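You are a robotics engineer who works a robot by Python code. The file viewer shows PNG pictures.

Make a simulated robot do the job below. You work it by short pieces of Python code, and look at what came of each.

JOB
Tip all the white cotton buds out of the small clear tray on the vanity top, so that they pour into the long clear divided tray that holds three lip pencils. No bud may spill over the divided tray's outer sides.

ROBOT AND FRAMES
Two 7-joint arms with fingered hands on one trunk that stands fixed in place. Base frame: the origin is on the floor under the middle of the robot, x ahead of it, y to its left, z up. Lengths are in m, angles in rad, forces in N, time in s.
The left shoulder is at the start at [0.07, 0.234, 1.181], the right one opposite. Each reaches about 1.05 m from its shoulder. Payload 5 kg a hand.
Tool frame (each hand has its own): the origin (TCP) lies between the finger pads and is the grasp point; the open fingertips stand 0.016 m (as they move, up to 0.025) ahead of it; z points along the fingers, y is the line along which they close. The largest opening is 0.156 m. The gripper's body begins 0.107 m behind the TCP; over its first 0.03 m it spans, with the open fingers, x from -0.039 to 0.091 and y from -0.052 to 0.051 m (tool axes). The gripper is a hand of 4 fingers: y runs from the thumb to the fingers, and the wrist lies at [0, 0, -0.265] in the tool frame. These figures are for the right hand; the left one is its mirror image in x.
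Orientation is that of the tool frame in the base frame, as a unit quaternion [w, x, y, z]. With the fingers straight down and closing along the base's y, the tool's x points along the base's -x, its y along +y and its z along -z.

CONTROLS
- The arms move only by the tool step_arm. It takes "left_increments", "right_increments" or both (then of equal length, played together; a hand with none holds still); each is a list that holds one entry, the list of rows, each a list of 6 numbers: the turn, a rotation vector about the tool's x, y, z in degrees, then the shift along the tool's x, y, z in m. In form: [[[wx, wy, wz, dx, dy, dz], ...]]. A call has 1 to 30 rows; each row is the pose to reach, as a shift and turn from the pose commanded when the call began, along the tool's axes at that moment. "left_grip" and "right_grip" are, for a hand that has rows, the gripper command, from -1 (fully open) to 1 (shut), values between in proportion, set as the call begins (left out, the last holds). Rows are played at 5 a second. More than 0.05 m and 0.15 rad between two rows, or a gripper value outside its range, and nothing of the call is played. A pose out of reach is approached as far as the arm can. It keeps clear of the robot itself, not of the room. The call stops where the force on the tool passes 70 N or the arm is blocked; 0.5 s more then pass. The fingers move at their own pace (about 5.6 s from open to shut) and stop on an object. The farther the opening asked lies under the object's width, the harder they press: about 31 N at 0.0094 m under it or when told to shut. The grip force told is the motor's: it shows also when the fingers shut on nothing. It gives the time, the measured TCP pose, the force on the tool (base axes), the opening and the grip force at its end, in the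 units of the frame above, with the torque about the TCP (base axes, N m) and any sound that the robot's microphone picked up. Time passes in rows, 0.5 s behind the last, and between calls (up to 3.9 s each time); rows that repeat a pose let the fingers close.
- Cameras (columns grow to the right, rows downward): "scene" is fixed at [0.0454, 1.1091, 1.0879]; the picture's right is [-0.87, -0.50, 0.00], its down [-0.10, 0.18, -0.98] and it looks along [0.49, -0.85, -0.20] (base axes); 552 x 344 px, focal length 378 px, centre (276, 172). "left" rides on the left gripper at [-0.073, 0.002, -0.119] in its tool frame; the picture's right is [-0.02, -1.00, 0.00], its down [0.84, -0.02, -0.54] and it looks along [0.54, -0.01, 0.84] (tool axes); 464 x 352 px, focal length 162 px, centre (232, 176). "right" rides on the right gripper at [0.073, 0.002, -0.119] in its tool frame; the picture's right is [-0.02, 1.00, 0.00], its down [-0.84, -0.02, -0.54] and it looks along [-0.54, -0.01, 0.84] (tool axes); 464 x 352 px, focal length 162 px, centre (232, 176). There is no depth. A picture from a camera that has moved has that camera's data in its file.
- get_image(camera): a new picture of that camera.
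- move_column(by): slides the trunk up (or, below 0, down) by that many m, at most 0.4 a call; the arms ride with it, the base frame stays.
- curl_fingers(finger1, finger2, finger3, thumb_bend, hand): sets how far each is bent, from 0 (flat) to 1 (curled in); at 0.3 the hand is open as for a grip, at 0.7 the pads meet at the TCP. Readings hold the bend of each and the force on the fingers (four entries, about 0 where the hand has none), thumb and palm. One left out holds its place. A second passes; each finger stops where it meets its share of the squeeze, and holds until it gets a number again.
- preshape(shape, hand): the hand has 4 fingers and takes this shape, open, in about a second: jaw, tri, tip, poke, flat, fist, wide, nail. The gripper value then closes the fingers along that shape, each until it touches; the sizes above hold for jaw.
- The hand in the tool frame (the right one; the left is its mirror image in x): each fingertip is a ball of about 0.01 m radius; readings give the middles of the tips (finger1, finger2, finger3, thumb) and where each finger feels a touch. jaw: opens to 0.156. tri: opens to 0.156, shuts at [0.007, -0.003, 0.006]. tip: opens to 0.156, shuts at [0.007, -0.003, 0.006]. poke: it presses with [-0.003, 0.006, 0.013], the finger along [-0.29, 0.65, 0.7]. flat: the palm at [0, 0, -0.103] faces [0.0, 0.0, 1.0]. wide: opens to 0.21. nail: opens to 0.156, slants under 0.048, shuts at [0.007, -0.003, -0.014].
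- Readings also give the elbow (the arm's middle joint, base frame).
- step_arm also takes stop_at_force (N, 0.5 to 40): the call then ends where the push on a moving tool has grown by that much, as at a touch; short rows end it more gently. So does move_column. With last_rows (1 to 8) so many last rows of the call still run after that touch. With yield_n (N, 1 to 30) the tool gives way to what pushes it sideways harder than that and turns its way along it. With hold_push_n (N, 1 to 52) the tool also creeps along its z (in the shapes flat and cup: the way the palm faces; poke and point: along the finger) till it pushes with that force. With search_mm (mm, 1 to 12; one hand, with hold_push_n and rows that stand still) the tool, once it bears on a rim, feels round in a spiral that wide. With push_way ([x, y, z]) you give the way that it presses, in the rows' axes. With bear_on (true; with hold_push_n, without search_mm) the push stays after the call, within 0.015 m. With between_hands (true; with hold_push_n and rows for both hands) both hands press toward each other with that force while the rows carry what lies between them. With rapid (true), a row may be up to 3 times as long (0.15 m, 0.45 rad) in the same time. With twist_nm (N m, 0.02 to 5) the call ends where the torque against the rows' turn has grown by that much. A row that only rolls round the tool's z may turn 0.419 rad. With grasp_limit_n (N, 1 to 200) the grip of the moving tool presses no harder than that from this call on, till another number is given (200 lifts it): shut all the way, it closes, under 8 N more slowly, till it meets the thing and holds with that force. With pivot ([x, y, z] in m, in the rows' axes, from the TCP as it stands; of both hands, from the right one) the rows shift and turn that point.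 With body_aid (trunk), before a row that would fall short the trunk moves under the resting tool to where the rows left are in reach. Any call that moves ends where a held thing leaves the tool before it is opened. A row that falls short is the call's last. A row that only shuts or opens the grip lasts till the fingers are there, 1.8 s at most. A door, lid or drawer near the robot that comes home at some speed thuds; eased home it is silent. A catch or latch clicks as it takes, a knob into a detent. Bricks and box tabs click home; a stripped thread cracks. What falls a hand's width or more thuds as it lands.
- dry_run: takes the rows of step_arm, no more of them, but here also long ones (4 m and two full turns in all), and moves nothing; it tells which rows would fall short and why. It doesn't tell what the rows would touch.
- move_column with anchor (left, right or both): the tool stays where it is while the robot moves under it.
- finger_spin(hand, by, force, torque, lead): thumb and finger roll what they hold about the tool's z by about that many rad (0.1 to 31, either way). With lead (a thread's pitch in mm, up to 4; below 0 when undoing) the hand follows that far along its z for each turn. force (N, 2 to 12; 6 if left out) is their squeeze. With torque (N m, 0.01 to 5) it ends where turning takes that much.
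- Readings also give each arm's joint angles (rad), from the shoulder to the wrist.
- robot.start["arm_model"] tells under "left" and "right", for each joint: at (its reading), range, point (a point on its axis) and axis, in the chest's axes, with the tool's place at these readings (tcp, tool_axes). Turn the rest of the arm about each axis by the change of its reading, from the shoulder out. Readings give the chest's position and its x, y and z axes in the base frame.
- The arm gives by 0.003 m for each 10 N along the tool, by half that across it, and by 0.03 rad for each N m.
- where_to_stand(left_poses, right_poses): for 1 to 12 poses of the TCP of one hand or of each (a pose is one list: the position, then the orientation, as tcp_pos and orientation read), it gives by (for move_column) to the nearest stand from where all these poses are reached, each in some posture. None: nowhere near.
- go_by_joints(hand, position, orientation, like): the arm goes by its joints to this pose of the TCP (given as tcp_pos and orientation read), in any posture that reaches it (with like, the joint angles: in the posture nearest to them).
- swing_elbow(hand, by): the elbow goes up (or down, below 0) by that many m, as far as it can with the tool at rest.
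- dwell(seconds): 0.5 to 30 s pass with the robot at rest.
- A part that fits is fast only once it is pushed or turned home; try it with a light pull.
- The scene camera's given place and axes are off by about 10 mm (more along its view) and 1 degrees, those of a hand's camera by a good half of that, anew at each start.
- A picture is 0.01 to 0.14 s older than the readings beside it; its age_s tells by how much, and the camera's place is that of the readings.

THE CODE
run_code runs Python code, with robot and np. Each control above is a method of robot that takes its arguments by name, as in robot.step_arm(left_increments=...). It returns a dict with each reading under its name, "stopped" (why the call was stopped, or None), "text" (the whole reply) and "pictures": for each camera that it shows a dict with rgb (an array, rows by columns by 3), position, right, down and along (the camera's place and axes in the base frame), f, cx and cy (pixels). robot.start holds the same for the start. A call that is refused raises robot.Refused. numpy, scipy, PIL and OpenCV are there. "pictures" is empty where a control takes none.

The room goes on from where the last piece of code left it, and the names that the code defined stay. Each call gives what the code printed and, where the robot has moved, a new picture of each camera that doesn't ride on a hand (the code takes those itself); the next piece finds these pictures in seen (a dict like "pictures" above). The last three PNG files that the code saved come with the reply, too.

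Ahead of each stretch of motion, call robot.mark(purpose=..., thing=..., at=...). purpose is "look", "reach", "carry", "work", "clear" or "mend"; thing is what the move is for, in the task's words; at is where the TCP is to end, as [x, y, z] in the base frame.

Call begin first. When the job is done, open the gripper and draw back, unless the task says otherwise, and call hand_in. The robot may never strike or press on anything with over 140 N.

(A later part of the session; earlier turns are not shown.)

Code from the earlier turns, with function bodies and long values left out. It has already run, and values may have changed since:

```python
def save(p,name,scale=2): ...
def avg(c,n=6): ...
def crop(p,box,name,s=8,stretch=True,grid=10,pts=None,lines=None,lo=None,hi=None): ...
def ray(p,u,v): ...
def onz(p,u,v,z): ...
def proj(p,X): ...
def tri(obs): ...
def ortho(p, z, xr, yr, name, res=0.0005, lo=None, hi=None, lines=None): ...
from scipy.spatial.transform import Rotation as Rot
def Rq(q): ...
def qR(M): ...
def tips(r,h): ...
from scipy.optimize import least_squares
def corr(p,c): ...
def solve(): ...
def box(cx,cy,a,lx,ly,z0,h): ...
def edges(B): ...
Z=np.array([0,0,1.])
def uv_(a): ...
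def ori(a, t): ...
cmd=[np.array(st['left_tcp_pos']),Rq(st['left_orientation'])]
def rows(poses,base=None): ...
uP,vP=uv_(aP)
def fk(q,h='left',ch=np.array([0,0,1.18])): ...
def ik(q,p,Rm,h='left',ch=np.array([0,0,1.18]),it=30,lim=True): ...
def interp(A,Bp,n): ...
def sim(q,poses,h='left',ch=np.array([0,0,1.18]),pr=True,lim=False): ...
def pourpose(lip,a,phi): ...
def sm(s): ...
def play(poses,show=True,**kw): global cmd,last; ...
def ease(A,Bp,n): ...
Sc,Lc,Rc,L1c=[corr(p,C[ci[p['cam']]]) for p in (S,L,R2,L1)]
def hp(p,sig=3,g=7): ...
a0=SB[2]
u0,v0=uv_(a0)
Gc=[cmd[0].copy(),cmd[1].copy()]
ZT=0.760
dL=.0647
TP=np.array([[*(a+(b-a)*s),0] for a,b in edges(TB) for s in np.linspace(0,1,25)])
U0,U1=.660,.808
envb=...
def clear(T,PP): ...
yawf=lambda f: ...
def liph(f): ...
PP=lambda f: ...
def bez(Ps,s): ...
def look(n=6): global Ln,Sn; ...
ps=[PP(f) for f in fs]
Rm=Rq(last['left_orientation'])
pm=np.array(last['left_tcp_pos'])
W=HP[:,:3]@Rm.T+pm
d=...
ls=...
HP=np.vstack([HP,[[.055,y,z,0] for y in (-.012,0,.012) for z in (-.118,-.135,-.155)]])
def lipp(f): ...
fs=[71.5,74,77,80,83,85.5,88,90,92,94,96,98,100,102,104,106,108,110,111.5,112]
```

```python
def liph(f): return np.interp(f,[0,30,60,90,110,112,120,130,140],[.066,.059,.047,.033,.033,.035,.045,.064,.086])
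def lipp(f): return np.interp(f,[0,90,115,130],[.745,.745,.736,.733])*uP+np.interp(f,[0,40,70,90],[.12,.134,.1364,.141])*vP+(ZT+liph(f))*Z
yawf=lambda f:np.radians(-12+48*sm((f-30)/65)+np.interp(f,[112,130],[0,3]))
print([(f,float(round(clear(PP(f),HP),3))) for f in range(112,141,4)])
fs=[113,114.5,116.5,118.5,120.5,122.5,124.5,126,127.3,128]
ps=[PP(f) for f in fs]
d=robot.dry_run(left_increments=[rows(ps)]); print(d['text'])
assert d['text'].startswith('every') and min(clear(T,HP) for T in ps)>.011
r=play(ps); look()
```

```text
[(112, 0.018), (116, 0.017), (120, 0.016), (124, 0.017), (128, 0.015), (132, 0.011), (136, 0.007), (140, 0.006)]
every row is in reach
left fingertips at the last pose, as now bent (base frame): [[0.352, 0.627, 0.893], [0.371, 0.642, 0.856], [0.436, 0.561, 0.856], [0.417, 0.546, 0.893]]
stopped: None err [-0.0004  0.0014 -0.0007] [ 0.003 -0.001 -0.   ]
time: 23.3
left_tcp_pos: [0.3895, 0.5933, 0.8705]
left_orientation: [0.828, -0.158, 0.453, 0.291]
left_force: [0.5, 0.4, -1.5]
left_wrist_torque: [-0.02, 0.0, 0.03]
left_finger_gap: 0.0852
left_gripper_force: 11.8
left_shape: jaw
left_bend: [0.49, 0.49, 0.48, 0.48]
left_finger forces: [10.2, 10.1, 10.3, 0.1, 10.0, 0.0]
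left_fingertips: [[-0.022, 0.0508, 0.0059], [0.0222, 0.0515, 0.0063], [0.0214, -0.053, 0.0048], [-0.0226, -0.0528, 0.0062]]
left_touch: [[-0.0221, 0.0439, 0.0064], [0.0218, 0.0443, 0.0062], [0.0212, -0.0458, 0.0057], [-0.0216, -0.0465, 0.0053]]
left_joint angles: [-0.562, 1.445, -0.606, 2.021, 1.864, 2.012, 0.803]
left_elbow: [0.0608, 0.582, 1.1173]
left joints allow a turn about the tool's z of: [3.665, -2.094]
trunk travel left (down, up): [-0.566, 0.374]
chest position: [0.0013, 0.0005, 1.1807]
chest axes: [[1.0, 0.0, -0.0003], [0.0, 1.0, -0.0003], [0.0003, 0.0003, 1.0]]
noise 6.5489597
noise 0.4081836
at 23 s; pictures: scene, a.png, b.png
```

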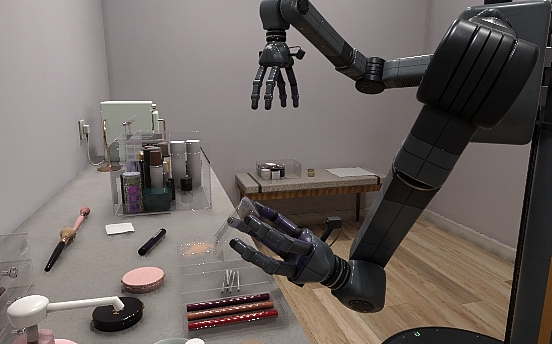

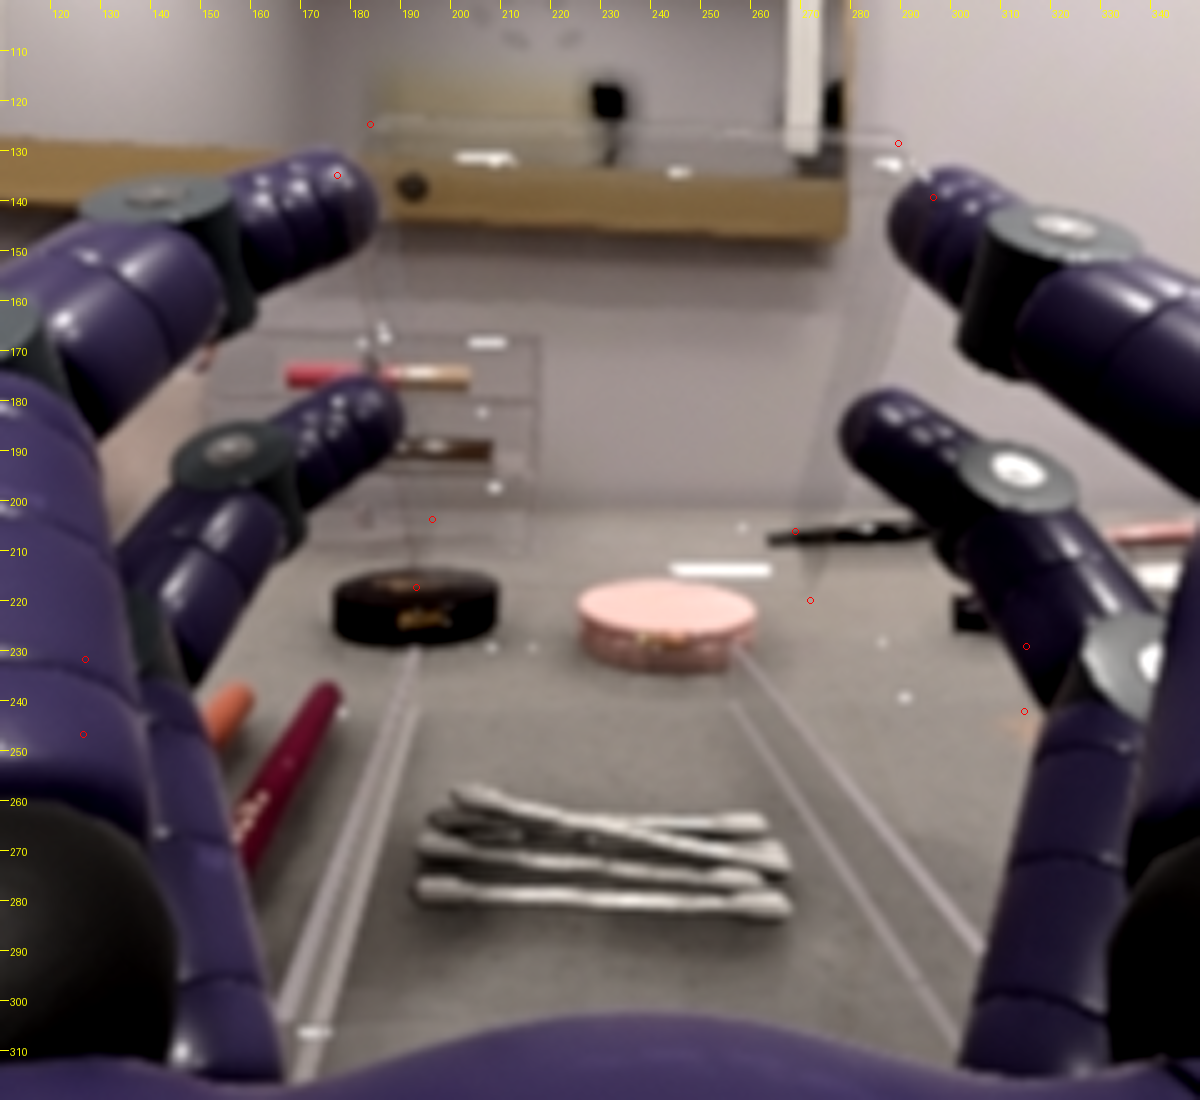

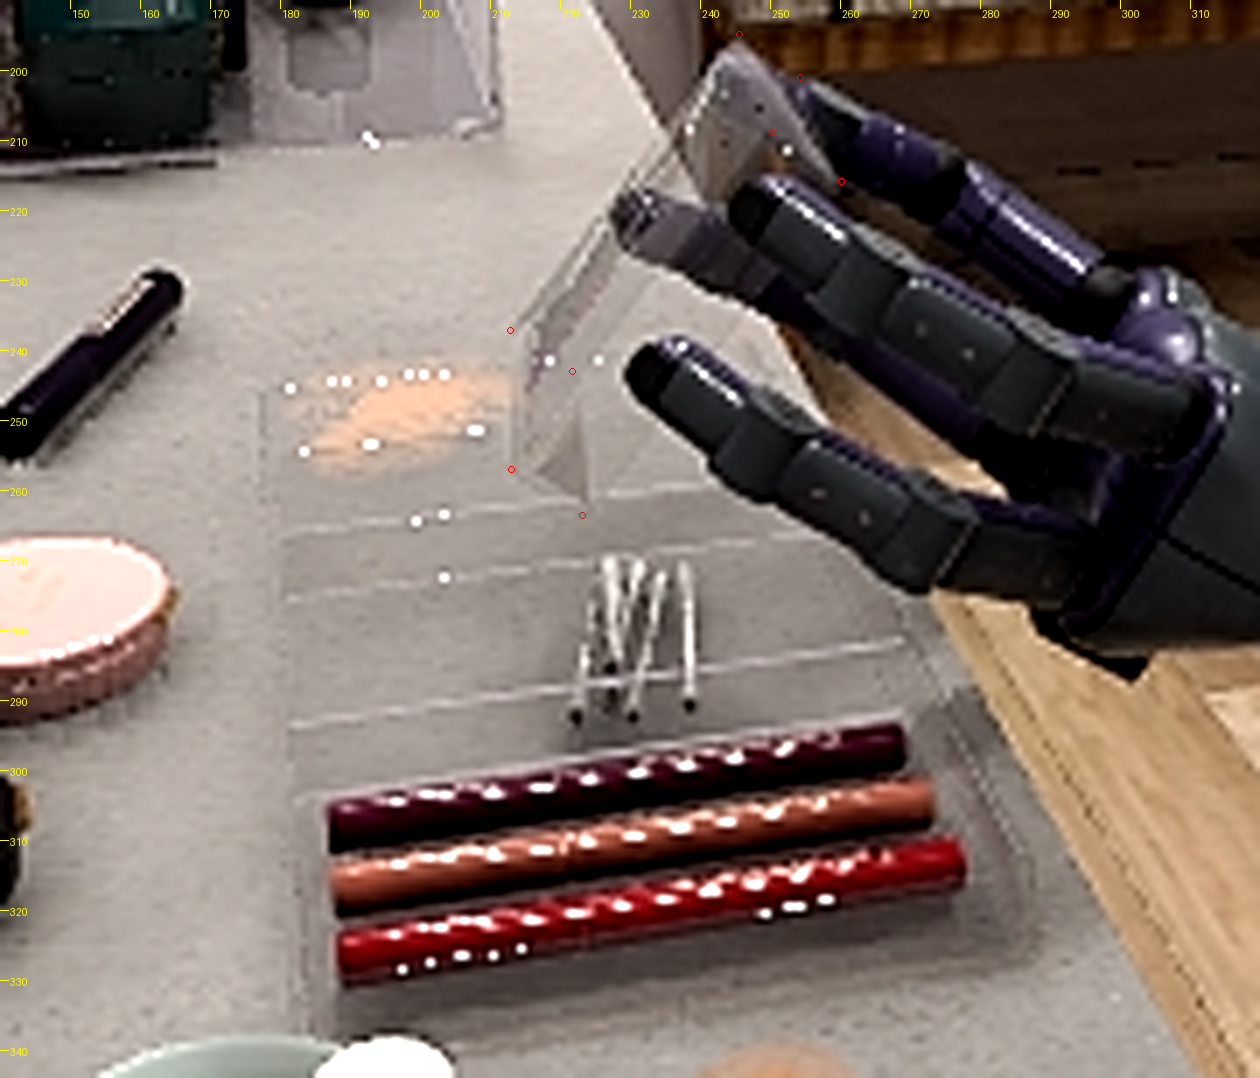

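```python
crop(Ln,(180,245,285,295),'a.png',12,lo=40,hi=220)
lipG=Gc[0]-dL*u0
def back(s,f0=30,f1=95):
    # s 0..1
    f=128*(1-np.clip(s/.8,0,1))
    if f<20: f=f*f/20*(2-f/20)
    yw=a0+(np.radians(36)-a0)*sm((f-f0)/(f1-f0))+np.radians(np.interp(f,[112,130],[0,3]))
    l0=lipp(128); w=sm((s-.5)/.5)
    l=l0+(lipG-l0)*w+.01*uP*sm(s/.4)*(1-w); l[2]=l0[2]+.008*sm(s/.6)-.02*sm((s-.88)/.12)
    return pourpose(l,yw,f)
def resample(fn,n):
    sg=np.linspace(0,1,400); Ts=[fn(s) for s in sg]
    dd=[0]+[np.hypot(np.linalg.norm(b[0]-a[0])/.045,Rot.from_matrix(a[1].T@b[1]).magnitude()/.15) for a,b in zip(Ts[:-1],Ts[1:])]
    cs=np.cumsum(dd); k=np.arange(n)+.5; sp=np.minimum(1,np.minimum(k/2.5,(n-k)/3.5)); tt=np.cumsum(sp)/sp.sum()
    return [fn(s) for s in np.interp(tt*cs[-1],cs,sg)]
for f0,f1 in [(20,90),(25,95),(35,100),(40,105),(30,95)]:
    ps=resample(lambda s:back(s,f0,f1),30)
    print(f0,f1,robot.dry_run(left_increments=[rows(ps)])['text'].split('\n')[0])
    qs=np.array(sim(last['left_joint angles'],ps,pr=False,lim=True)); print(np.round(np.abs(np.diff(qs,axis=0)).max(0),2),np.round(qs[-1],2))
print(np.round(qs[:,4:].T,1))
al=[tuple(cmd)]+ps
print(max(np.linalg.norm(b[0]-a[0]) for a,b in zip(al[:-1],al[1:])),max(Rot.from_matrix(a[1].T@b[1]).magnitude() for a,b in zip(al[:-1],al[1:])))
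print(np.round([min(clear(T,HP),clear(T,TP)) for T in ps],3),ps[-1][0]-Gc[0])
```

```text
20 90 every row is in reach
[0.13 0.13 0.06 0.07 0.29 0.16 0.27] [-0.88  2.57 -0.52  1.84  0.75  0.61  3.  ]
25 95 left hand would fall short: row 21, 22, 23, 24, 25, 26, 27, 28, 29, 30 (row 21: joint 2, 7 at its end (1 is at the shoulder); short by 0.004 m and 0.017 rad; another posture of the arm reaches the last pose; with body_aid the robot looks for a place from which the rows are in reach)
[0.13 0.13 0.06 0.07 0.28 0.15 0.27] [-0.88  2.57 -0.52  1.84  0.75  0.61  3.  ]
35 100 left hand would fall short: row 22, 23, 24, 25, 26, 27, 28, 29, 30 (row 22: joint 2, 7 at its end (1 is at the shoulder); short by 0.02 m and 0.105 rad; another posture of the arm reaches the last pose; with body_aid the robot looks for a place from which the rows are in reach)
[0.13 0.13 0.06 0.07 0.26 0.13 0.29] [-0.88  2.57 -0.52  1.84  0.75  0.61  3.  ]
40 105 left hand would fall short: row 22, 23, 24, 25, 26, 27, 28, 29, 30 (row 22: joint 2, 7 at its end (1 is at the shoulder); short by 0.02 m and 0.105 rad; another posture of the arm reaches the last pose; with body_aid the robot looks for a place from which the rows are in reach)
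[0.13 0.13 0.06 0.07 0.26 0.12 0.29] [-0.88  2.57 -0.52  1.84  0.75  0.61  3.  ]
30 95 left hand would fall short: row 22, 23, 24, 25, 26, 27, 28, 29, 30 (row 22: joint 2, 7 at its end (1 is at the shoulder); short by 0.019 m and 0.105 rad; another posture of the arm reaches the last pose; with body_aid the robot looks for a place from which the rows are in reach)
[0.13 0.13 0.06 0.08 0.27 0.15 0.28] [-0.88  2.57 -0.52  1.84  0.75  0.61  3.  ]
[[1.9 2.  2.2 2.3 2.4 2.6 2.7 2.7 2.7 2.7 2.6 2.4 2.3 2.1 2.  1.8 1.6 1.4
  1.1 0.8 0.6 0.7 0.7 0.7 0.7 0.7 0.7 0.7 0.7 0.8]
 [2.  2.  2.  1.9 1.8 1.7 1.6 1.5 1.3 1.2 1.1 1.  0.9 0.8 0.7 0.6 0.6 0.5
  0.5 0.4 0.4 0.5 0.5 0.6 0.6 0.7 0.6 0.6 0.6 0.6]
 [0.8 0.8 0.9 1.  1.1 1.1 1.2 1.2 1.3 1.4 1.5 1.6 1.7 1.7 1.8 1.9 2.1 2.2
  2.5 2.7 3.  3.  3.  3.  3.  3.  3.  3.  3.  3. ]]
0.03327608859412954 0.10957888540056038
[0.016 0.022 0.032 0.039 0.039 0.04  0.041 0.04  0.039 0.038 0.037 0.036
 0.035 0.035 0.034 0.033 0.033 0.031 0.03  0.029 0.028 0.028 0.027 0.03
 0.028 0.026 0.026 0.023 0.022 0.023] [0.     0.     0.0284]
at 23 s; pictures: scene, a.png
```

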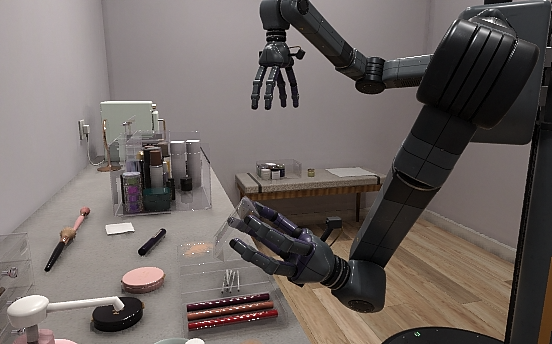

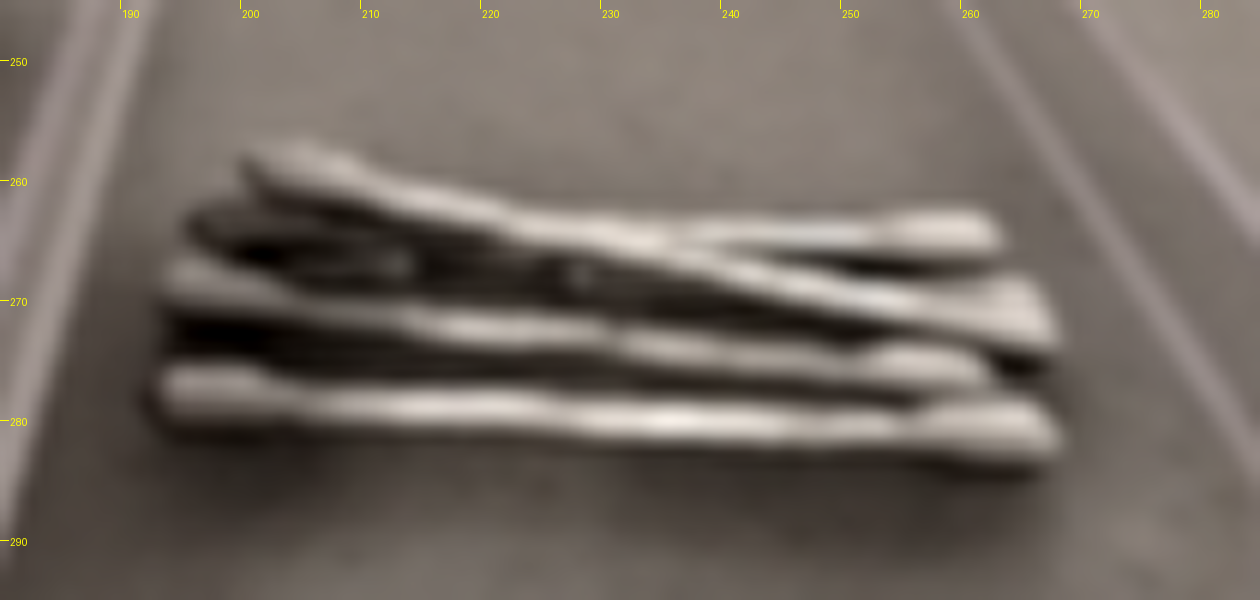

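```python
def back(s,f0,f1,s0):
    f=128*(1-np.clip(s/.8,0,1))
    if f<20: f=f*f/20*(2-f/20)
    yw=a0+(np.radians(36)-a0)*sm((f-f0)/(f1-f0))+np.radians(np.interp(f,[112,130],[0,3]))
    l0=lipp(128); w=sm((s-s0)/(1-s0))
    l=l0+(lipG-l0)*w+.01*uP*sm(s/.4)*(1-w); l[2]=l0[2]+.008*sm(s/.6)-.02*sm((s-.9)/.1)
    return pourpose(l,yw,f)
for s0 in (.5,.6):
  for f0,f1 in [(0,60),(0,70),(5,75),(10,80),(15,85),(20,90),(20,70),(30,80),(30,95)]:
    ps=resample(lambda s:back(s,f0,f1,s0),30)
    tx=robot.dry_run(left_increments=[rows(ps)])['text'].split('\n')[0][:45]
    qs=np.array(sim(last['left_joint angles'],ps,pr=False,lim=True)); print(s0,f0,f1,tx,np.round(np.abs(np.diff(qs,axis=0)).max(0),2),np.round(qs[-1],2),'j5max',qs[:,4].max().round(2),'j2max',qs[:,1].max().round(2))
```

```text
0.5 0 60 left hand would fall short: row 10, 11, 12, 1 [0.44 0.31 0.25 0.08 0.16 0.26 0.41] [-0.84  2.57  0.13  1.61  2.43 -0.87  1.54] j5max 2.86 j2max 2.57
0.5 0 70 left hand would fall short: row 10, 11, 12, 1 [0.39 0.28 0.23 0.07 0.16 0.26 0.34] [-0.84  2.57  0.13  1.61  2.43 -0.87  1.54] j5max 2.86 j2max 2.57
0.5 5 75 left hand would fall short: row 10, 11, 12, 1 [0.36 0.26 0.21 0.08 0.16 0.26 0.33] [-0.84  2.57  0.13  1.61  2.43 -0.87  1.54] j5max 2.86 j2max 2.57
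0.5 10 80 left hand would fall short: row 11, 12 (row 1 [0.26 0.16 0.14 0.08 0.16 0.25 0.19] [-0.85  2.42  0.24  1.64  2.23 -0.95  1.65] j5max 2.86 j2max 2.57
0.5 15 85 every row is in reach [0.38 0.33 0.36 0.08 0.26 0.37 0.16] [ 0.58  0.97 -0.53  1.66  1.1  -1.83  1.73] j5max 2.86 j2max 2.55
0.5 20 90 every row is in reach [0.13 0.13 0.06 0.07 0.29 0.16 0.27] [-0.88  2.57 -0.52  1.84  0.75  0.61  3.  ] j5max 2.81 j2max 2.57
0.5 20 70 left hand would fall short: row 10, 11, 12 (r [0.43 0.3  0.23 0.08 0.16 0.25 0.41] [-0.84  2.47  0.2   1.63  2.3  -0.92  1.62] j5max 2.86 j2max 2.57
0.5 30 80 every row is in reach [0.28 0.23 0.13 0.08 0.21 0.28 0.11] [ 0.64  1.02 -0.63  1.66  1.16 -1.79  1.75] j5max 2.86 j2max 2.45
0.5 30 95 left hand would fall short: row 21, 22, 23, 2 [0.13 0.13 0.07 0.08 0.27 0.15 0.28] [-0.88  2.57 -0.52  1.84  0.75  0.61  3.  ] j5max 2.73 j2max 2.57
0.6 0 60 left hand would fall short: row 10, 11, 12, 1 [0.4  0.28 0.22 0.08 0.16 0.24 0.4 ] [-0.84  2.57  0.13  1.61  2.43 -0.87  1.54] j5max 2.86 j2max 2.57
0.6 0 70 left hand would fall short: row 10, 11, 12, 1 [0.43 0.3  0.23 0.08 0.16 0.25 0.41] [-0.84  2.57  0.13  1.61  2.43 -0.87  1.54] j5max 2.86 j2max 2.57
0.6 5 75 left hand would fall short: row 10, 11, 12, 1 [0.42 0.3  0.21 0.08 0.16 0.25 0.42] [-0.84  2.55  0.14  1.62  2.41 -0.88  1.56] j5max 2.86 j2max 2.57
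0.6 10 80 left hand would fall short: row 10, 11, 12 (r [0.26 0.2  0.17 0.08 0.16 0.24 0.27] [-0.86  2.38  0.28  1.64  2.17 -0.98  1.68] j5max 2.86 j2max 2.57
0.6 15 85 every row is in reach [0.35 0.28 0.17 0.08 0.22 0.35 0.18] [ 0.6   0.98 -0.56  1.66  1.12 -1.82  1.74] j5max 2.86 j2max 2.55
0.6 20 90 every row is in reach [0.12 0.14 0.06 0.08 0.3  0.16 0.27] [-0.88  2.57 -0.52  1.84  0.75  0.61  3.  ] j5max 2.8 j2max 2.57
0.6 20 70 left hand would fall short: row 10, 11, 12, 1 [0.36 0.26 0.18 0.08 0.17 0.22 0.38] [-0.85  2.43  0.23  1.64  2.24 -0.94  1.64] j5max 2.86 j2max 2.57
0.6 30 80 every row is in reach [0.25 0.21 0.13 0.08 0.22 0.27 0.14] [ 0.65  1.03 -0.64  1.66  1.17 -1.78  1.76] j5max 2.86 j2max 2.45
0.6 30 95 left hand would fall short: row 21, 22, 23, 2 [0.12 0.14 0.06 0.08 0.29 0.15 0.31] [-0.88  2.57 -0.52  1.84  0.75  0.61  3.  ] j5max 2.73 j2max 2.57
at 23 s; pictures: scene
```

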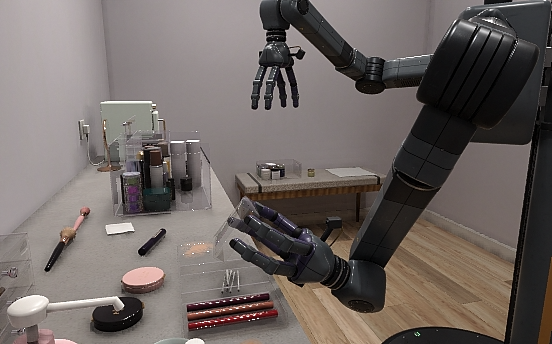

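```python
qA=np.array(last['left_joint angles']); Tup=(Gc[0]+[0,0,.035],Gc[1])
for seed in ([-.9,2.22,.43,1.68,2,-1.1,1.75],[-.4,1.8,.1,1.68,1.8,-1.3,1.75],[0,1.4,0,1.68,1.5,-1.5,1.75]):
    qB,e=ik(seed,*Tup); print('qB',np.round(qB,2),e,np.linalg.norm(qB-qA))
    for s in np.linspace(0,1,11):
        T=fk(qA+(qB-qA)*s)[:2]; y=T[1][:,1]; z=T[1][:,2]
        print('  ',np.round(T[0],3),round(min(clear(T,HP),clear(T,TP)),3),'yaw',round(np.degrees(np.arctan2(-y[0],y[1]))),'roll',round(np.degrees(np.arcsin(y[2]))),'tilt',round(np.degrees(np.arccos(-z[2]))))
```

```text
qB [-0.9   2.23  0.43  1.66  1.99 -1.1   1.75] 9.689682167785694e-05 3.5362550224715967
   [0.389 0.592 0.87 ] 0.015 yaw 39 roll 0 tilt 123
   [0.474 0.589 0.862] 0.0 yaw 25 roll 4 tilt 115
   [0.546 0.577 0.847] -0.024 yaw 13 roll 6 tilt 104
   [0.603 0.56  0.826] -0.015 yaw 3 roll 6 tilt 92
   [0.644 0.541 0.804] 0.0 yaw -6 roll 4 tilt 80
   [0.668 0.523 0.783] -0.012 yaw -12 roll 2 tilt 66
   [0.677 0.506 0.768] -0.012 yaw -15 roll -1 tilt 52
   [0.673 0.491 0.761] -0.012 yaw -16 roll -4 tilt 38
   [0.659 0.479 0.765] -0.012 yaw -16 roll -4 tilt 24
   [0.638 0.468 0.783] -0.002 yaw -14 roll -3 tilt 9
   [0.612 0.457 0.815] 0.026 yaw -12 roll 0 tilt 5
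qB [-0.92  2.2   0.48  1.67  1.96 -1.12  1.76] 2.2594246144100058e-05 3.5687416126471754
   [0.389 0.592 0.87 ] 0.015 yaw 39 roll 0 tilt 123
   [0.475 0.588 0.862] 0.0 yaw 25 roll 4 tilt 115
   [0.547 0.575 0.847] -0.024 yaw 13 roll 6 tilt 104
   [0.605 0.556 0.826] -0.016 yaw 2 roll 6 tilt 93
   [0.645 0.536 0.804] 0.0 yaw -6 roll 4 tilt 80
   [0.669 0.517 0.783] -0.012 yaw -12 roll 1 tilt 66
   [0.678 0.5   0.767] -0.012 yaw -16 roll -2 tilt 52
   [0.674 0.486 0.76 ] -0.012 yaw -17 roll -4 tilt 38
   [0.659 0.475 0.764] -0.012 yaw -16 roll -5 tilt 24
   [0.638 0.466 0.782] -0.003 yaw -14 roll -4 tilt 9
   [0.612 0.457 0.815] 0.026 yaw -12 roll 0 tilt 5
qB [ 0.61  0.99 -0.56  1.66  1.13 -1.83  1.74] 1.760114503733208e-05 4.22651539783647
   [0.389 0.592 0.87 ] 0.015 yaw 39 roll 0 tilt 123
   [0.491 0.548 0.846] -0.011 yaw 22 roll -1 tilt 114
   [0.575 0.493 0.824] -0.016 yaw 7 roll -2 tilt 106
   [0.636 0.435 0.801] -0.028 yaw -6 roll -4 tilt 96
   [0.677 0.385 0.778] -0.028 yaw -16 roll -6 tilt 85
   [0.697 0.351 0.755] -0.012 yaw -23 roll -8 tilt 72
   [0.702 0.338 0.736] -0.012 yaw -27 roll -10 tilt 58
   [0.694 0.347 0.727] -0.012 yaw -27 roll -11 tilt 43
   [0.676 0.374 0.734] -0.012 yaw -23 roll -10 tilt 28
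   [0.648 0.414 0.763] -0.012 yaw -18 roll -6 tilt 12
   [0.612 0.457 0.815] 0.026 yaw -12 roll 0 tilt 5
at 23 s; pictures: none, as the robot has not moved
```

```python
qB,e=ik([-.9,2.22,.43,1.68,2,-1.1,1.75],*Tup); qA,_=ik(qA,*cmd,lim=False)
pA=cmd[0].copy(); pB=Tup[0]
def qpath(c,s): return qA+(qB-qA)*s+sum(np.sin((k+1)*np.pi*s)*c[7*k:7*k+7] for k in range(3))
def cost(c):
    sg=np.linspace(0,1,17); Q=np.array([qpath(c,s) for s in sg]); r=list(np.diff(Q,axis=0).ravel())
    for s,q in zip(sg[1:-1],Q[1:-1]):
        p=fk(q)[0]; w=1-(1-s)**1.8
        tgt=pA+(pB-pA)*w; tgt[2]=pA[2]+(pB[2]-pA[2])*s+.075*4*s*(1-s)*(1.25-.5*s)
        r+=list((p-tgt)*[2,2,6])
    return np.array(r)
cc=least_squares(cost,np.zeros(21)).x
fn=lambda s:tuple(fk(qpath(cc,s))[:2])
ps=resample(fn,27)
al=[tuple(cmd)]+ps
print(max(np.linalg.norm(b[0]-a[0]) for a,b in zip(al[:-1],al[1:])),max(Rot.from_matrix(a[1].T@b[1]).magnitude() for a,b in zip(al[:-1],al[1:])))
qs=np.array(sim(last['left_joint angles'],ps,pr=False,lim=True))
for T,q in zip(ps,qs): print(np.round(T[0],3),round(clear(T,HP),3),round(clear(T,TP),3),np.round(q,2),np.round(fk(q)[2][5],2))
print(robot.dry_run(left_increments=[rows(ps+[tuple(Gc)])])['text'])
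for dy in (-.08,.08):
    p2=[(T[0],Rot.from_rotvec([0,0,dy*np.sin(np.pi*(i+1)/27)]).as_matrix()@T[1]) for i,T in enumerate(ps)]
    print(dy,robot.dry_run(left_increments=[rows(p2)])['text'].split('\n')[0][:80])
```

```text
0.02277183687062089 0.12109545863968045
[0.394 0.59  0.873] 0.013 0.039 [-0.57  1.46 -0.6   2.03  1.87  2.    0.81] [0.22 0.45 0.73]
[0.406 0.586 0.878] 0.013 0.044 [-0.58  1.5  -0.6   2.04  1.87  1.97  0.83] [0.22 0.46 0.74]
[0.426 0.578 0.887] 0.018 0.051 [-0.58  1.58 -0.6   2.07  1.88  1.92  0.86] [0.22 0.47 0.76]
[0.444 0.569 0.895] 0.016 0.059 [-0.59  1.66 -0.61  2.1   1.89  1.87  0.9 ] [0.23 0.48 0.77]
[0.462 0.56  0.902] 0.023 0.065 [-0.59  1.75 -0.62  2.12  1.91  1.82  0.94] [0.23 0.49 0.79]
[0.48  0.551 0.909] 0.031 0.064 [-0.58  1.85 -0.64  2.15  1.93  1.76  0.98] [0.24 0.5  0.82]
[0.497 0.542 0.915] 0.041 0.066 [-0.57  1.94 -0.65  2.17  1.95  1.69  1.03] [0.25 0.51 0.84]
[0.514 0.533 0.919] 0.053 0.07 [-0.55  2.04 -0.66  2.19  1.97  1.61  1.08] [0.26 0.53 0.86]
[0.531 0.525 0.922] 0.066 0.074 [-0.54  2.13 -0.66  2.21  1.99  1.52  1.12] [0.27 0.53 0.89]
[0.547 0.518 0.924] 0.08 0.077 [-0.52  2.22 -0.66  2.22  2.01  1.42  1.17] [0.28 0.54 0.91]
[0.561 0.511 0.923] 0.095 0.08 [-0.51  2.31 -0.66  2.23  2.03  1.32  1.23] [0.3  0.55 0.94]
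[0.575 0.505 0.922] 0.102 0.081 [-0.5   2.4  -0.64  2.24  2.05  1.2   1.29] [0.32 0.55 0.97]
[0.586 0.499 0.918] 0.106 0.082 [-0.5   2.48 -0.63  2.23  2.06  1.09  1.35] [0.34 0.55 0.99]
[0.596 0.495 0.914] 0.107 0.077 [-0.5   2.56 -0.6   2.23  2.06  0.97  1.42] [0.36 0.55 1.02]
[0.604 0.491 0.908] 0.103 0.073 [-0.43  2.57 -0.58  2.22  2.02  0.77  1.46] [0.38 0.54 1.04]
[0.611 0.487 0.902] 0.098 0.069 [-0.39  2.57 -0.54  2.2   1.98  0.58  1.51] [0.41 0.54 1.06]
[0.616 0.483 0.896] 0.093 0.065 [-0.37  2.57 -0.49  2.18  1.92  0.4   1.58] [0.43 0.53 1.08]
[0.621 0.479 0.889] 0.089 0.063 [-0.37  2.56 -0.44  2.15  1.78  0.23  1.73] [0.46 0.51 1.09]
[0.625 0.473 0.882] 0.084 0.06 [-0.4   2.57 -0.44  2.1   1.3   0.15  2.23] [0.49 0.5  1.1 ]
[0.629 0.467 0.873] 0.079 0.058 [-0.47  2.57 -0.45  1.97  0.54  0.22  3.  ] [0.51 0.49 1.1 ]
[0.631 0.461 0.864] 0.072 0.055 [-0.58  2.57 -0.45  1.94  0.64  0.32  3.  ] [0.51 0.5  1.06]
[0.632 0.455 0.852] 0.065 0.05 [-0.67  2.57 -0.46  1.91  0.68  0.4   3.  ] [0.5  0.52 1.03]
[0.63  0.451 0.84 ] 0.056 0.045 [-0.74  2.57 -0.47  1.88  0.71  0.47  3.  ] [0.5  0.53 1.  ]
[0.624 0.451 0.828] 0.048 0.04 [-0.8   2.57 -0.49  1.86  0.73  0.54  3.  ] [0.48 0.54 0.98]
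[0.618 0.453 0.82 ] 0.04 0.034 [-0.84  2.57 -0.51  1.85  0.74  0.58  3.  ] [0.47 0.55 0.97]
[0.614 0.456 0.816] 0.036 0.028 [-0.86  2.57 -0.52  1.85  0.75  0.61  3.  ] [0.47 0.56 0.96]
[0.612 0.457 0.815] 0.034 0.026 [-0.87  2.57 -0.53  1.85  0.75  0.62  3.  ] [0.47 0.56 0.96]
every row is in reach
left fingertips at the last pose, as now bent (base frame): [[0.644, 0.502, 0.772], [0.601, 0.512, 0.776], [0.579, 0.41, 0.776], [0.622, 0.401, 0.772]]
-0.08 left hand would fall short: row 21, 22, 23, 24, 25, 26, 27 (row 21: joint 2, 7 a
0.08 every row is in reach
at 23 s; pictures: scene
```

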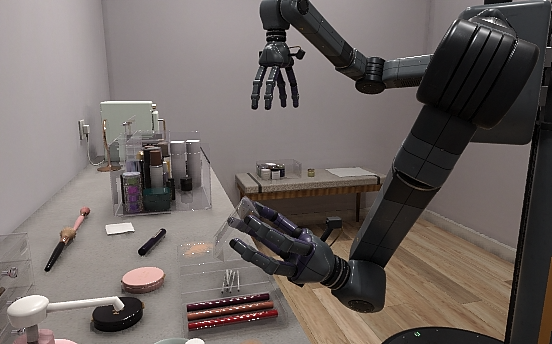

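```python
def nullv(q):
    pp,RR,pts,axs=fk(q); J=np.vstack([np.cross(axs,pp-pts).T,.3*axs.T])
    return np.array([(-1)**i*np.linalg.det(np.delete(J,i,1)) for i in range(7)])/.027/.08
def cost(c):
    sg=np.linspace(0,1,15); Q=np.array([qpath(c,s) for s in sg]); D=np.diff(Q,axis=0); r=list(D.ravel())
    r+=[6*nullv((a+b)/2)@(b-a) for a,b in zip(Q[:-1],Q[1:])]
    r+=list(4*np.maximum(Q[:,1]-2.33,0))+list(4*np.maximum(Q[:,4]-2.6,0))+list(10*np.maximum(Q[:,5]-qA[5],0))
    for s,q in zip(sg[1:-1],Q[1:-1]):
        T=fk(q)[:2]; p=T[0]; w=1-(1-s)**1.4
        tgt=pA+(pB-pA)*w; tgt[2]=pA[2]+(pB[2]-pA[2])*s+.07*4*s*(1-s)*(1.3-.6*s)
        r+=list((p-tgt)*[2,2,6]); r.append(40*max(0,.035-clear(T,HP)))
    r.append(60*max(0,.02-clear(fk(qpath(c,.025))[:2],HP)))
    return np.array(r)
cc=least_squares(cost,cc,max_nfev=25).x
ps=resample(fn,27)
al=[tuple(cmd)]+ps
print(max(np.linalg.norm(b[0]-a[0]) for a,b in zip(al[:-1],al[1:])),max(Rot.from_matrix(a[1].T@b[1]).magnitude() for a,b in zip(al[:-1],al[1:])))
qs=np.array(sim(last['left_joint angles'],ps,pr=False,lim=True))
for T,q in zip(ps,qs): print(np.round(T[0],3),round(clear(T,HP),3),round(clear(T,TP),3),np.round(q,2),np.round(fk(q)[2][5],2))
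print(robot.dry_run(left_increments=[rows(ps+[tuple(Gc)])])['text'])
for dy in (-.15,-.08,.08,.15):
    p2=[(T[0],Rot.from_rotvec([0,0,dy*np.sin(np.pi*(i+1)/27)]).as_matrix()@T[1]) for i,T in enumerate(ps)]
    print(dy,robot.dry_run(left_increments=[rows(p2)])['text'].split('\n')[0][:80])
```

```text
0.03209054987823499 0.14463856571822242
[0.393 0.587 0.874] 0.017 0.041 [-0.57  1.45 -0.58  2.04  1.87  2.01  0.81] [0.22 0.45 0.73]
[0.403 0.573 0.881] 0.024 0.049 [-0.56  1.45 -0.57  2.09  1.89  1.99  0.82] [0.23 0.43 0.74]
[0.421 0.551 0.896] 0.037 0.058 [-0.54  1.47 -0.55  2.16  1.92  1.97  0.85] [0.24 0.4  0.77]
[0.442 0.531 0.91 ] 0.045 0.066 [-0.52  1.51 -0.53  2.23  1.96  1.93  0.89] [0.26 0.39 0.79]
[0.469 0.52  0.919] 0.047 0.08 [-0.51  1.57 -0.51  2.26  2.02  1.85  0.96] [0.27 0.39 0.81]
[0.5   0.519 0.92 ] 0.044 0.078 [-0.49  1.64 -0.49  2.25  2.07  1.74  1.03] [0.28 0.41 0.82]
[0.53  0.522 0.918] 0.038 0.069 [-0.48  1.7  -0.48  2.22  2.11  1.62  1.1 ] [0.3  0.43 0.83]
[0.561 0.523 0.914] 0.036 0.063 [-0.46  1.74 -0.46  2.18  2.13  1.48  1.17] [0.32 0.45 0.85]
[0.591 0.521 0.91 ] 0.043 0.065 [-0.46  1.77 -0.43  2.15  2.13  1.34  1.25] [0.34 0.47 0.86]
[0.619 0.515 0.906] 0.048 0.073 [-0.45  1.78 -0.39  2.11  2.13  1.19  1.32] [0.36 0.48 0.87]
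[0.645 0.505 0.903] 0.055 0.068 [-0.45  1.79 -0.34  2.08  2.11  1.04  1.39] [0.38 0.49 0.89]
[0.668 0.491 0.899] 0.058 0.063 [-0.46  1.79 -0.28  2.04  2.09  0.89  1.47] [0.4 0.5 0.9]
[0.688 0.475 0.896] 0.065 0.059 [-0.48  1.8  -0.21  2.01  2.06  0.73  1.55] [0.43 0.51 0.92]
[0.703 0.459 0.892] 0.072 0.053 [-0.51  1.82 -0.14  1.99  2.02  0.57  1.64] [0.45 0.51 0.94]
[0.713 0.445 0.887] 0.068 0.047 [-0.53  1.85 -0.09  1.96  1.95  0.42  1.77] [0.47 0.52 0.96]
[0.715 0.438 0.88 ] 0.064 0.04 [-0.52  1.87 -0.07  1.94  1.81  0.25  1.94] [0.49 0.53 0.99]
[0.711 0.439 0.871] 0.057 0.033 [-0.53  1.96 -0.11  1.91  1.48  0.19  2.31] [0.51 0.53 1.01]
[0.702 0.445 0.861] 0.05 0.026 [-0.58  2.21 -0.22  1.88  1.33  0.3   2.63] [0.52 0.54 1.03]
[0.691 0.452 0.852] 0.044 0.021 [-0.64  2.42 -0.3   1.85  1.23  0.39  2.85] [0.53 0.54 1.05]
[0.679 0.46  0.843] 0.039 0.018 [-0.69  2.57 -0.38  1.82  1.13  0.47  3.  ] [0.54 0.54 1.05]
[0.666 0.466 0.835] 0.036 0.017 [-0.74  2.57 -0.44  1.8   1.04  0.52  3.  ] [0.53 0.56 1.03]
[0.653 0.47  0.828] 0.035 0.018 [-0.78  2.57 -0.48  1.79  0.96  0.56  3.  ] [0.51 0.57 1.01]
[0.64  0.471 0.823] 0.035 0.021 [-0.82  2.57 -0.51  1.8   0.89  0.58  3.  ] [0.49 0.58 0.99]
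[0.627 0.467 0.819] 0.036 0.026 [-0.84  2.57 -0.52  1.82  0.83  0.6   3.  ] [0.48 0.57 0.98]
[0.619 0.462 0.816] 0.036 0.027 [-0.86  2.57 -0.53  1.83  0.78  0.61  3.  ] [0.47 0.57 0.97]
[0.614 0.458 0.815] 0.035 0.026 [-0.87  2.57 -0.53  1.84  0.76  0.61  3.  ] [0.47 0.56 0.96]
[0.612 0.457 0.815] 0.034 0.026 [-0.87  2.57 -0.53  1.85  0.75  0.62  3.  ] [0.47 0.56 0.96]
every row is in reach
left fingertips at the last pose, as now bent (base frame): [[0.644, 0.502, 0.772], [0.601, 0.512, 0.776], [0.579, 0.41, 0.776], [0.622, 0.401, 0.772]]
-0.15 left hand would fall short: row 21, 22, 23, 24, 25, 26, 27 (row 21: joint 2, 7 a
-0.08 every row is in reach
0.08 every row is in reach
0.15 every row is in reach
at 23 s; pictures: scene
```

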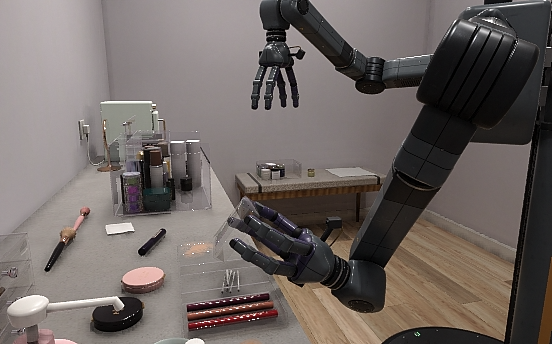

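```python
envb.append(((.70,-.65,ZT),(1.0,-.295,ZT+.25)))  # organiser
HP=np.vstack([HP,[[-.08,0,-.125,.025]]])
def cost(c):
    sg=np.linspace(0,1,15); Q=np.array([qpath(c,s) for s in sg]); D=np.diff(Q,axis=0); r=list(D.ravel())
    r+=[3*nullv((a+b)/2)@(b-a) for a,b in zip(Q[:-1],Q[1:])]
    r+=list(4*np.maximum(Q[:,1]-2.3,0))+list(4*np.maximum(Q[:,4]-2.6,0))+list(10*np.maximum(Q[:,5]-qA[5],0))+list(10*np.maximum(Q[:,3]-2.38,0))
    for s,q in zip(sg[1:-1],Q[1:-1]):
        T=fk(q)[:2]; p=T[0]; w=1-(1-s)**1.3
        tgt=pA+(pB-pA)*w; tgt[2]=pA[2]+(pB[2]-pA[2])*s+.06*4*s*(1-s)*(1.3-.6*s)
        r+=list((p-tgt)*[7,7,8]); r.append(40*max(0,.035-clear(T,HP)))
    r.append(60*max(0,.02-clear(fk(qpath(c,.025))[:2],HP)))
    return np.array(r)
cc=least_squares(cost,cc,max_nfev=25).x
ps=resample(fn,29)
for dy in (-.15,-.08,0,.08,.15,.22):
    p2=[(T[0],Rot.from_rotvec([0,0,dy*np.sin(np.pi*((i+1)/29)**1.6)**2]).as_matrix()@T[1]) for i,T in enumerate(ps)]
    qs=np.array(sim(last['left_joint angles'],p2,pr=False,lim=True))
    print(dy,robot.dry_run(left_increments=[rows(p2)])['text'].split('\n')[0][:60],np.round(np.abs(np.diff(qs,axis=0)).max(0),2),np.round(qs[-1],2))
al=[tuple(cmd)]+ps
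print(max(np.linalg.norm(b[0]-a[0]) for a,b in zip(al[:-1],al[1:])),max(Rot.from_matrix(a[1].T@b[1]).magnitude() for a,b in zip(al[:-1],al[1:])))
qs=np.array(sim(last['left_joint angles'],ps,pr=False,lim=True))
for T,q in zip(ps,qs): print(np.round(T[0],3),round(clear(T,HP),3),round(clear(T,TP),3),np.round(q,2),np.round(fk(q)[2][5],2))
```

```text
-0.15 every row is in reach [0.08 0.1  0.03 0.08 0.31 0.13 0.29] [-0.87  2.57 -0.53  1.85  0.75  0.62  3.  ]
-0.08 every row is in reach [0.09 0.1  0.03 0.08 0.37 0.13 0.34] [-0.87  2.57 -0.53  1.85  0.75  0.62  3.  ]
0 every row is in reach [0.1  0.1  0.03 0.08 0.47 0.14 0.43] [-0.87  2.57 -0.53  1.85  0.75  0.62  3.  ]
0.08 every row is in reach [0.12 0.15 0.12 0.1  0.15 0.28 0.09] [-0.84  2.36  0.29  1.65  2.16 -1.    1.68]
0.15 every row is in reach [0.1  0.1  0.09 0.1  0.08 0.16 0.08] [-0.82  2.47  0.19  1.64  2.3  -0.93  1.61]
0.22 every row is in reach [0.1  0.1  0.1  0.1  0.48 0.17 0.38] [-0.83  2.46  0.2   1.64  2.29 -0.93  1.62]
0.01920964800163291 0.10643081098551863
[0.393 0.589 0.873] 0.016 0.039 [-0.58  1.46 -0.59  2.04  1.88  2.    0.81] [0.22 0.45 0.73]
[0.4   0.582 0.879] 0.023 0.044 [-0.58  1.51 -0.59  2.09  1.92  1.99  0.83] [0.22 0.44 0.75]
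[0.412 0.569 0.887] 0.036 0.05 [-0.59  1.61 -0.59  2.17  2.    1.97  0.86] [0.21 0.44 0.77]
[0.423 0.557 0.894] 0.045 0.054 [-0.59  1.71 -0.6   2.24  2.08  1.93  0.91] [0.21 0.43 0.8 ]
[0.435 0.549 0.9  ] 0.053 0.058 [-0.57  1.81 -0.62  2.29  2.15  1.88  0.96] [0.21 0.43 0.82]
[0.448 0.543 0.904] 0.06 0.06 [-0.55  1.91 -0.64  2.33  2.2   1.82  1.03] [0.21 0.44 0.84]
[0.461 0.54  0.907] 0.066 0.061 [-0.52  2.01 -0.66  2.36  2.25  1.73  1.11] [0.22 0.45 0.86]
[0.475 0.538 0.909] 0.071 0.063 [-0.5   2.1  -0.68  2.37  2.29  1.64  1.19] [0.22 0.47 0.89]
[0.489 0.538 0.91 ] 0.076 0.065 [-0.47  2.18 -0.69  2.38  2.31  1.53  1.28] [0.23 0.48 0.91]
[0.502 0.537 0.909] 0.082 0.065 [-0.45  2.26 -0.7   2.38  2.31  1.42  1.38] [0.24 0.49 0.93]
[0.514 0.535 0.908] 0.085 0.061 [-0.43  2.33 -0.7   2.37  2.31  1.31  1.47] [0.25 0.51 0.95]
[0.525 0.532 0.905] 0.083 0.055 [-0.42  2.4  -0.7   2.36  2.29  1.2   1.57] [0.27 0.52 0.97]
[0.534 0.527 0.901] 0.078 0.048 [-0.42  2.45 -0.7   2.35  2.26  1.09  1.67] [0.28 0.53 0.98]
[0.542 0.52  0.896] 0.072 0.041 [-0.41  2.5  -0.68  2.34  2.22  0.98  1.77] [0.3  0.53 1.  ]
[0.549 0.512 0.89 ] 0.064 0.034 [-0.41  2.55 -0.67  2.32  2.17  0.87  1.86] [0.32 0.54 1.02]
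[0.554 0.503 0.884] 0.057 0.028 [-0.39  2.57 -0.65  2.31  2.1   0.75  1.94] [0.34 0.54 1.03]
[0.558 0.494 0.878] 0.051 0.023 [-0.36  2.57 -0.63  2.29  2.01  0.61  2.02] [0.36 0.54 1.04]
[0.563 0.486 0.872] 0.046 0.02 [-0.35  2.57 -0.6   2.27  1.91  0.48  2.12] [0.38 0.53 1.06]
[0.567 0.479 0.866] 0.044 0.019 [-0.35  2.57 -0.57  2.24  1.76  0.36  2.25] [0.4  0.53 1.07]
[0.572 0.474 0.862] 0.044 0.019 [-0.36  2.57 -0.55  2.2   1.5   0.26  2.48] [0.43 0.52 1.08]
[0.578 0.472 0.858] 0.046 0.021 [-0.38  2.57 -0.54  2.14  1.04  0.22  2.91] [0.46 0.51 1.09]
[0.586 0.472 0.856] 0.049 0.024 [-0.49  2.57 -0.52  2.08  0.94  0.29  3.  ] [0.47 0.51 1.06]
[0.594 0.474 0.853] 0.052 0.028 [-0.58  2.57 -0.52  2.04  0.92  0.36  3.  ] [0.47 0.52 1.04]
[0.602 0.476 0.849] 0.054 0.031 [-0.65  2.57 -0.52  1.99  0.88  0.41  3.  ] [0.47 0.53 1.02]
[0.609 0.476 0.842] 0.053 0.031 [-0.73  2.57 -0.52  1.95  0.84  0.47  3.  ] [0.47 0.54 1.  ]
[0.613 0.47  0.831] 0.05 0.028 [-0.8   2.57 -0.53  1.9   0.8   0.53  3.  ] [0.47 0.55 0.98]
[0.613 0.463 0.822] 0.042 0.027 [-0.84  2.57 -0.53  1.87  0.77  0.58  3.  ] [0.46 0.56 0.97]
[0.613 0.458 0.817] 0.036 0.026 [-0.86  2.57 -0.53  1.85  0.75  0.61  3.  ] [0.47 0.56 0.96]
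[0.612 0.457 0.815] 0.034 0.026 [-0.87  2.57 -0.53  1.85  0.75  0.62  3.  ] [0.47 0.56 0.96]
at 23 s; pictures: scene
```

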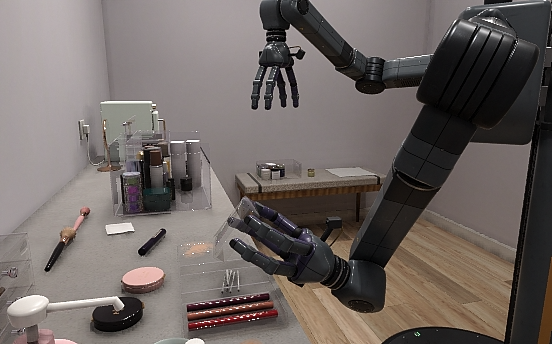

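```python
bump=lambda i:np.sin(np.pi*((i+1)/29)**1.6)**2
p2=[(T[0]+.02*bump(i)*Z,Rot.from_rotvec([0,0,.12*bump(i)]).as_matrix()@T[1]) for i,T in enumerate(ps)]; p2[-1]=Tup
print(np.round([min(clear(T,HP),clear(T,TP)) for T in p2],3))
d=robot.dry_run(left_increments=[rows(p2+[tuple(Gc)])]); print(d['text']); assert d['text'].startswith('every')
robot.mark(purpose='carry',thing='emptied small clear tray, back to its place',at=Gc[0].tolist())
r=play(p2); look()
save(Ln,'c.png',3)
```

```text
[0.016 0.023 0.036 0.046 0.054 0.061 0.063 0.066 0.069 0.071 0.068 0.065
 0.06  0.054 0.049 0.045 0.042 0.04  0.038 0.038 0.039 0.04  0.041 0.041
 0.038 0.032 0.028 0.026 0.026]
every row is in reach
left fingertips at the last pose, as now bent (base frame): [[0.644, 0.502, 0.772], [0.601, 0.512, 0.776], [0.579, 0.41, 0.776], [0.622, 0.401, 0.772]]
stopped: None err [-0.001   0.0019 -0.0006] [ 0.002 -0.002  0.003]
time: 29.5
left_tcp_pos: [0.6114, 0.4585, 0.8142]
left_orientation: [-0.047, 0.105, 0.993, 0.006]
left_force: [0.1, -0.2, -0.7]
left_wrist_torque: [-0.01, 0.0, -0.05]
left_finger_gap: 0.0852
left_gripper_force: 11.7
left_shape: jaw
left_bend: [0.49, 0.49, 0.48, 0.48]
left_finger forces: [10.2, 10.2, 10.4, 0.0, 9.9, 0.0]
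left_fingertips: [[-0.022, 0.0508, 0.0059], [0.0222, 0.0515, 0.0063], [0.0214, -0.053, 0.0048], [-0.0226, -0.0528, 0.0062]]
left_touch: [[-0.0224, 0.0442, 0.0056], [0.0224, 0.0445, 0.0058], [0.022, -0.0464, 0.0059], [-0.0214, -0.0459, 0.0061]]
left_joint angles: [-0.853, 2.328, 0.319, 1.658, 2.11, -1.016, 1.709]
left_elbow: [0.2792, 0.4821, 1.3209]
left joints allow a turn about the tool's z of: [4.712, -1.396]
trunk travel left (down, up): [-0.566, 0.374]
chest position: [0.0012, 0.0007, 1.1801]
chest axes: [[1.0, 0.0, -0.0002], [0.0, 1.0, -0.0004], [0.0002, 0.0004, 1.0]]
noise 3.4479475
noise 0.4095941
at 29 s; pictures: scene, a.png, b.png, c.png
```

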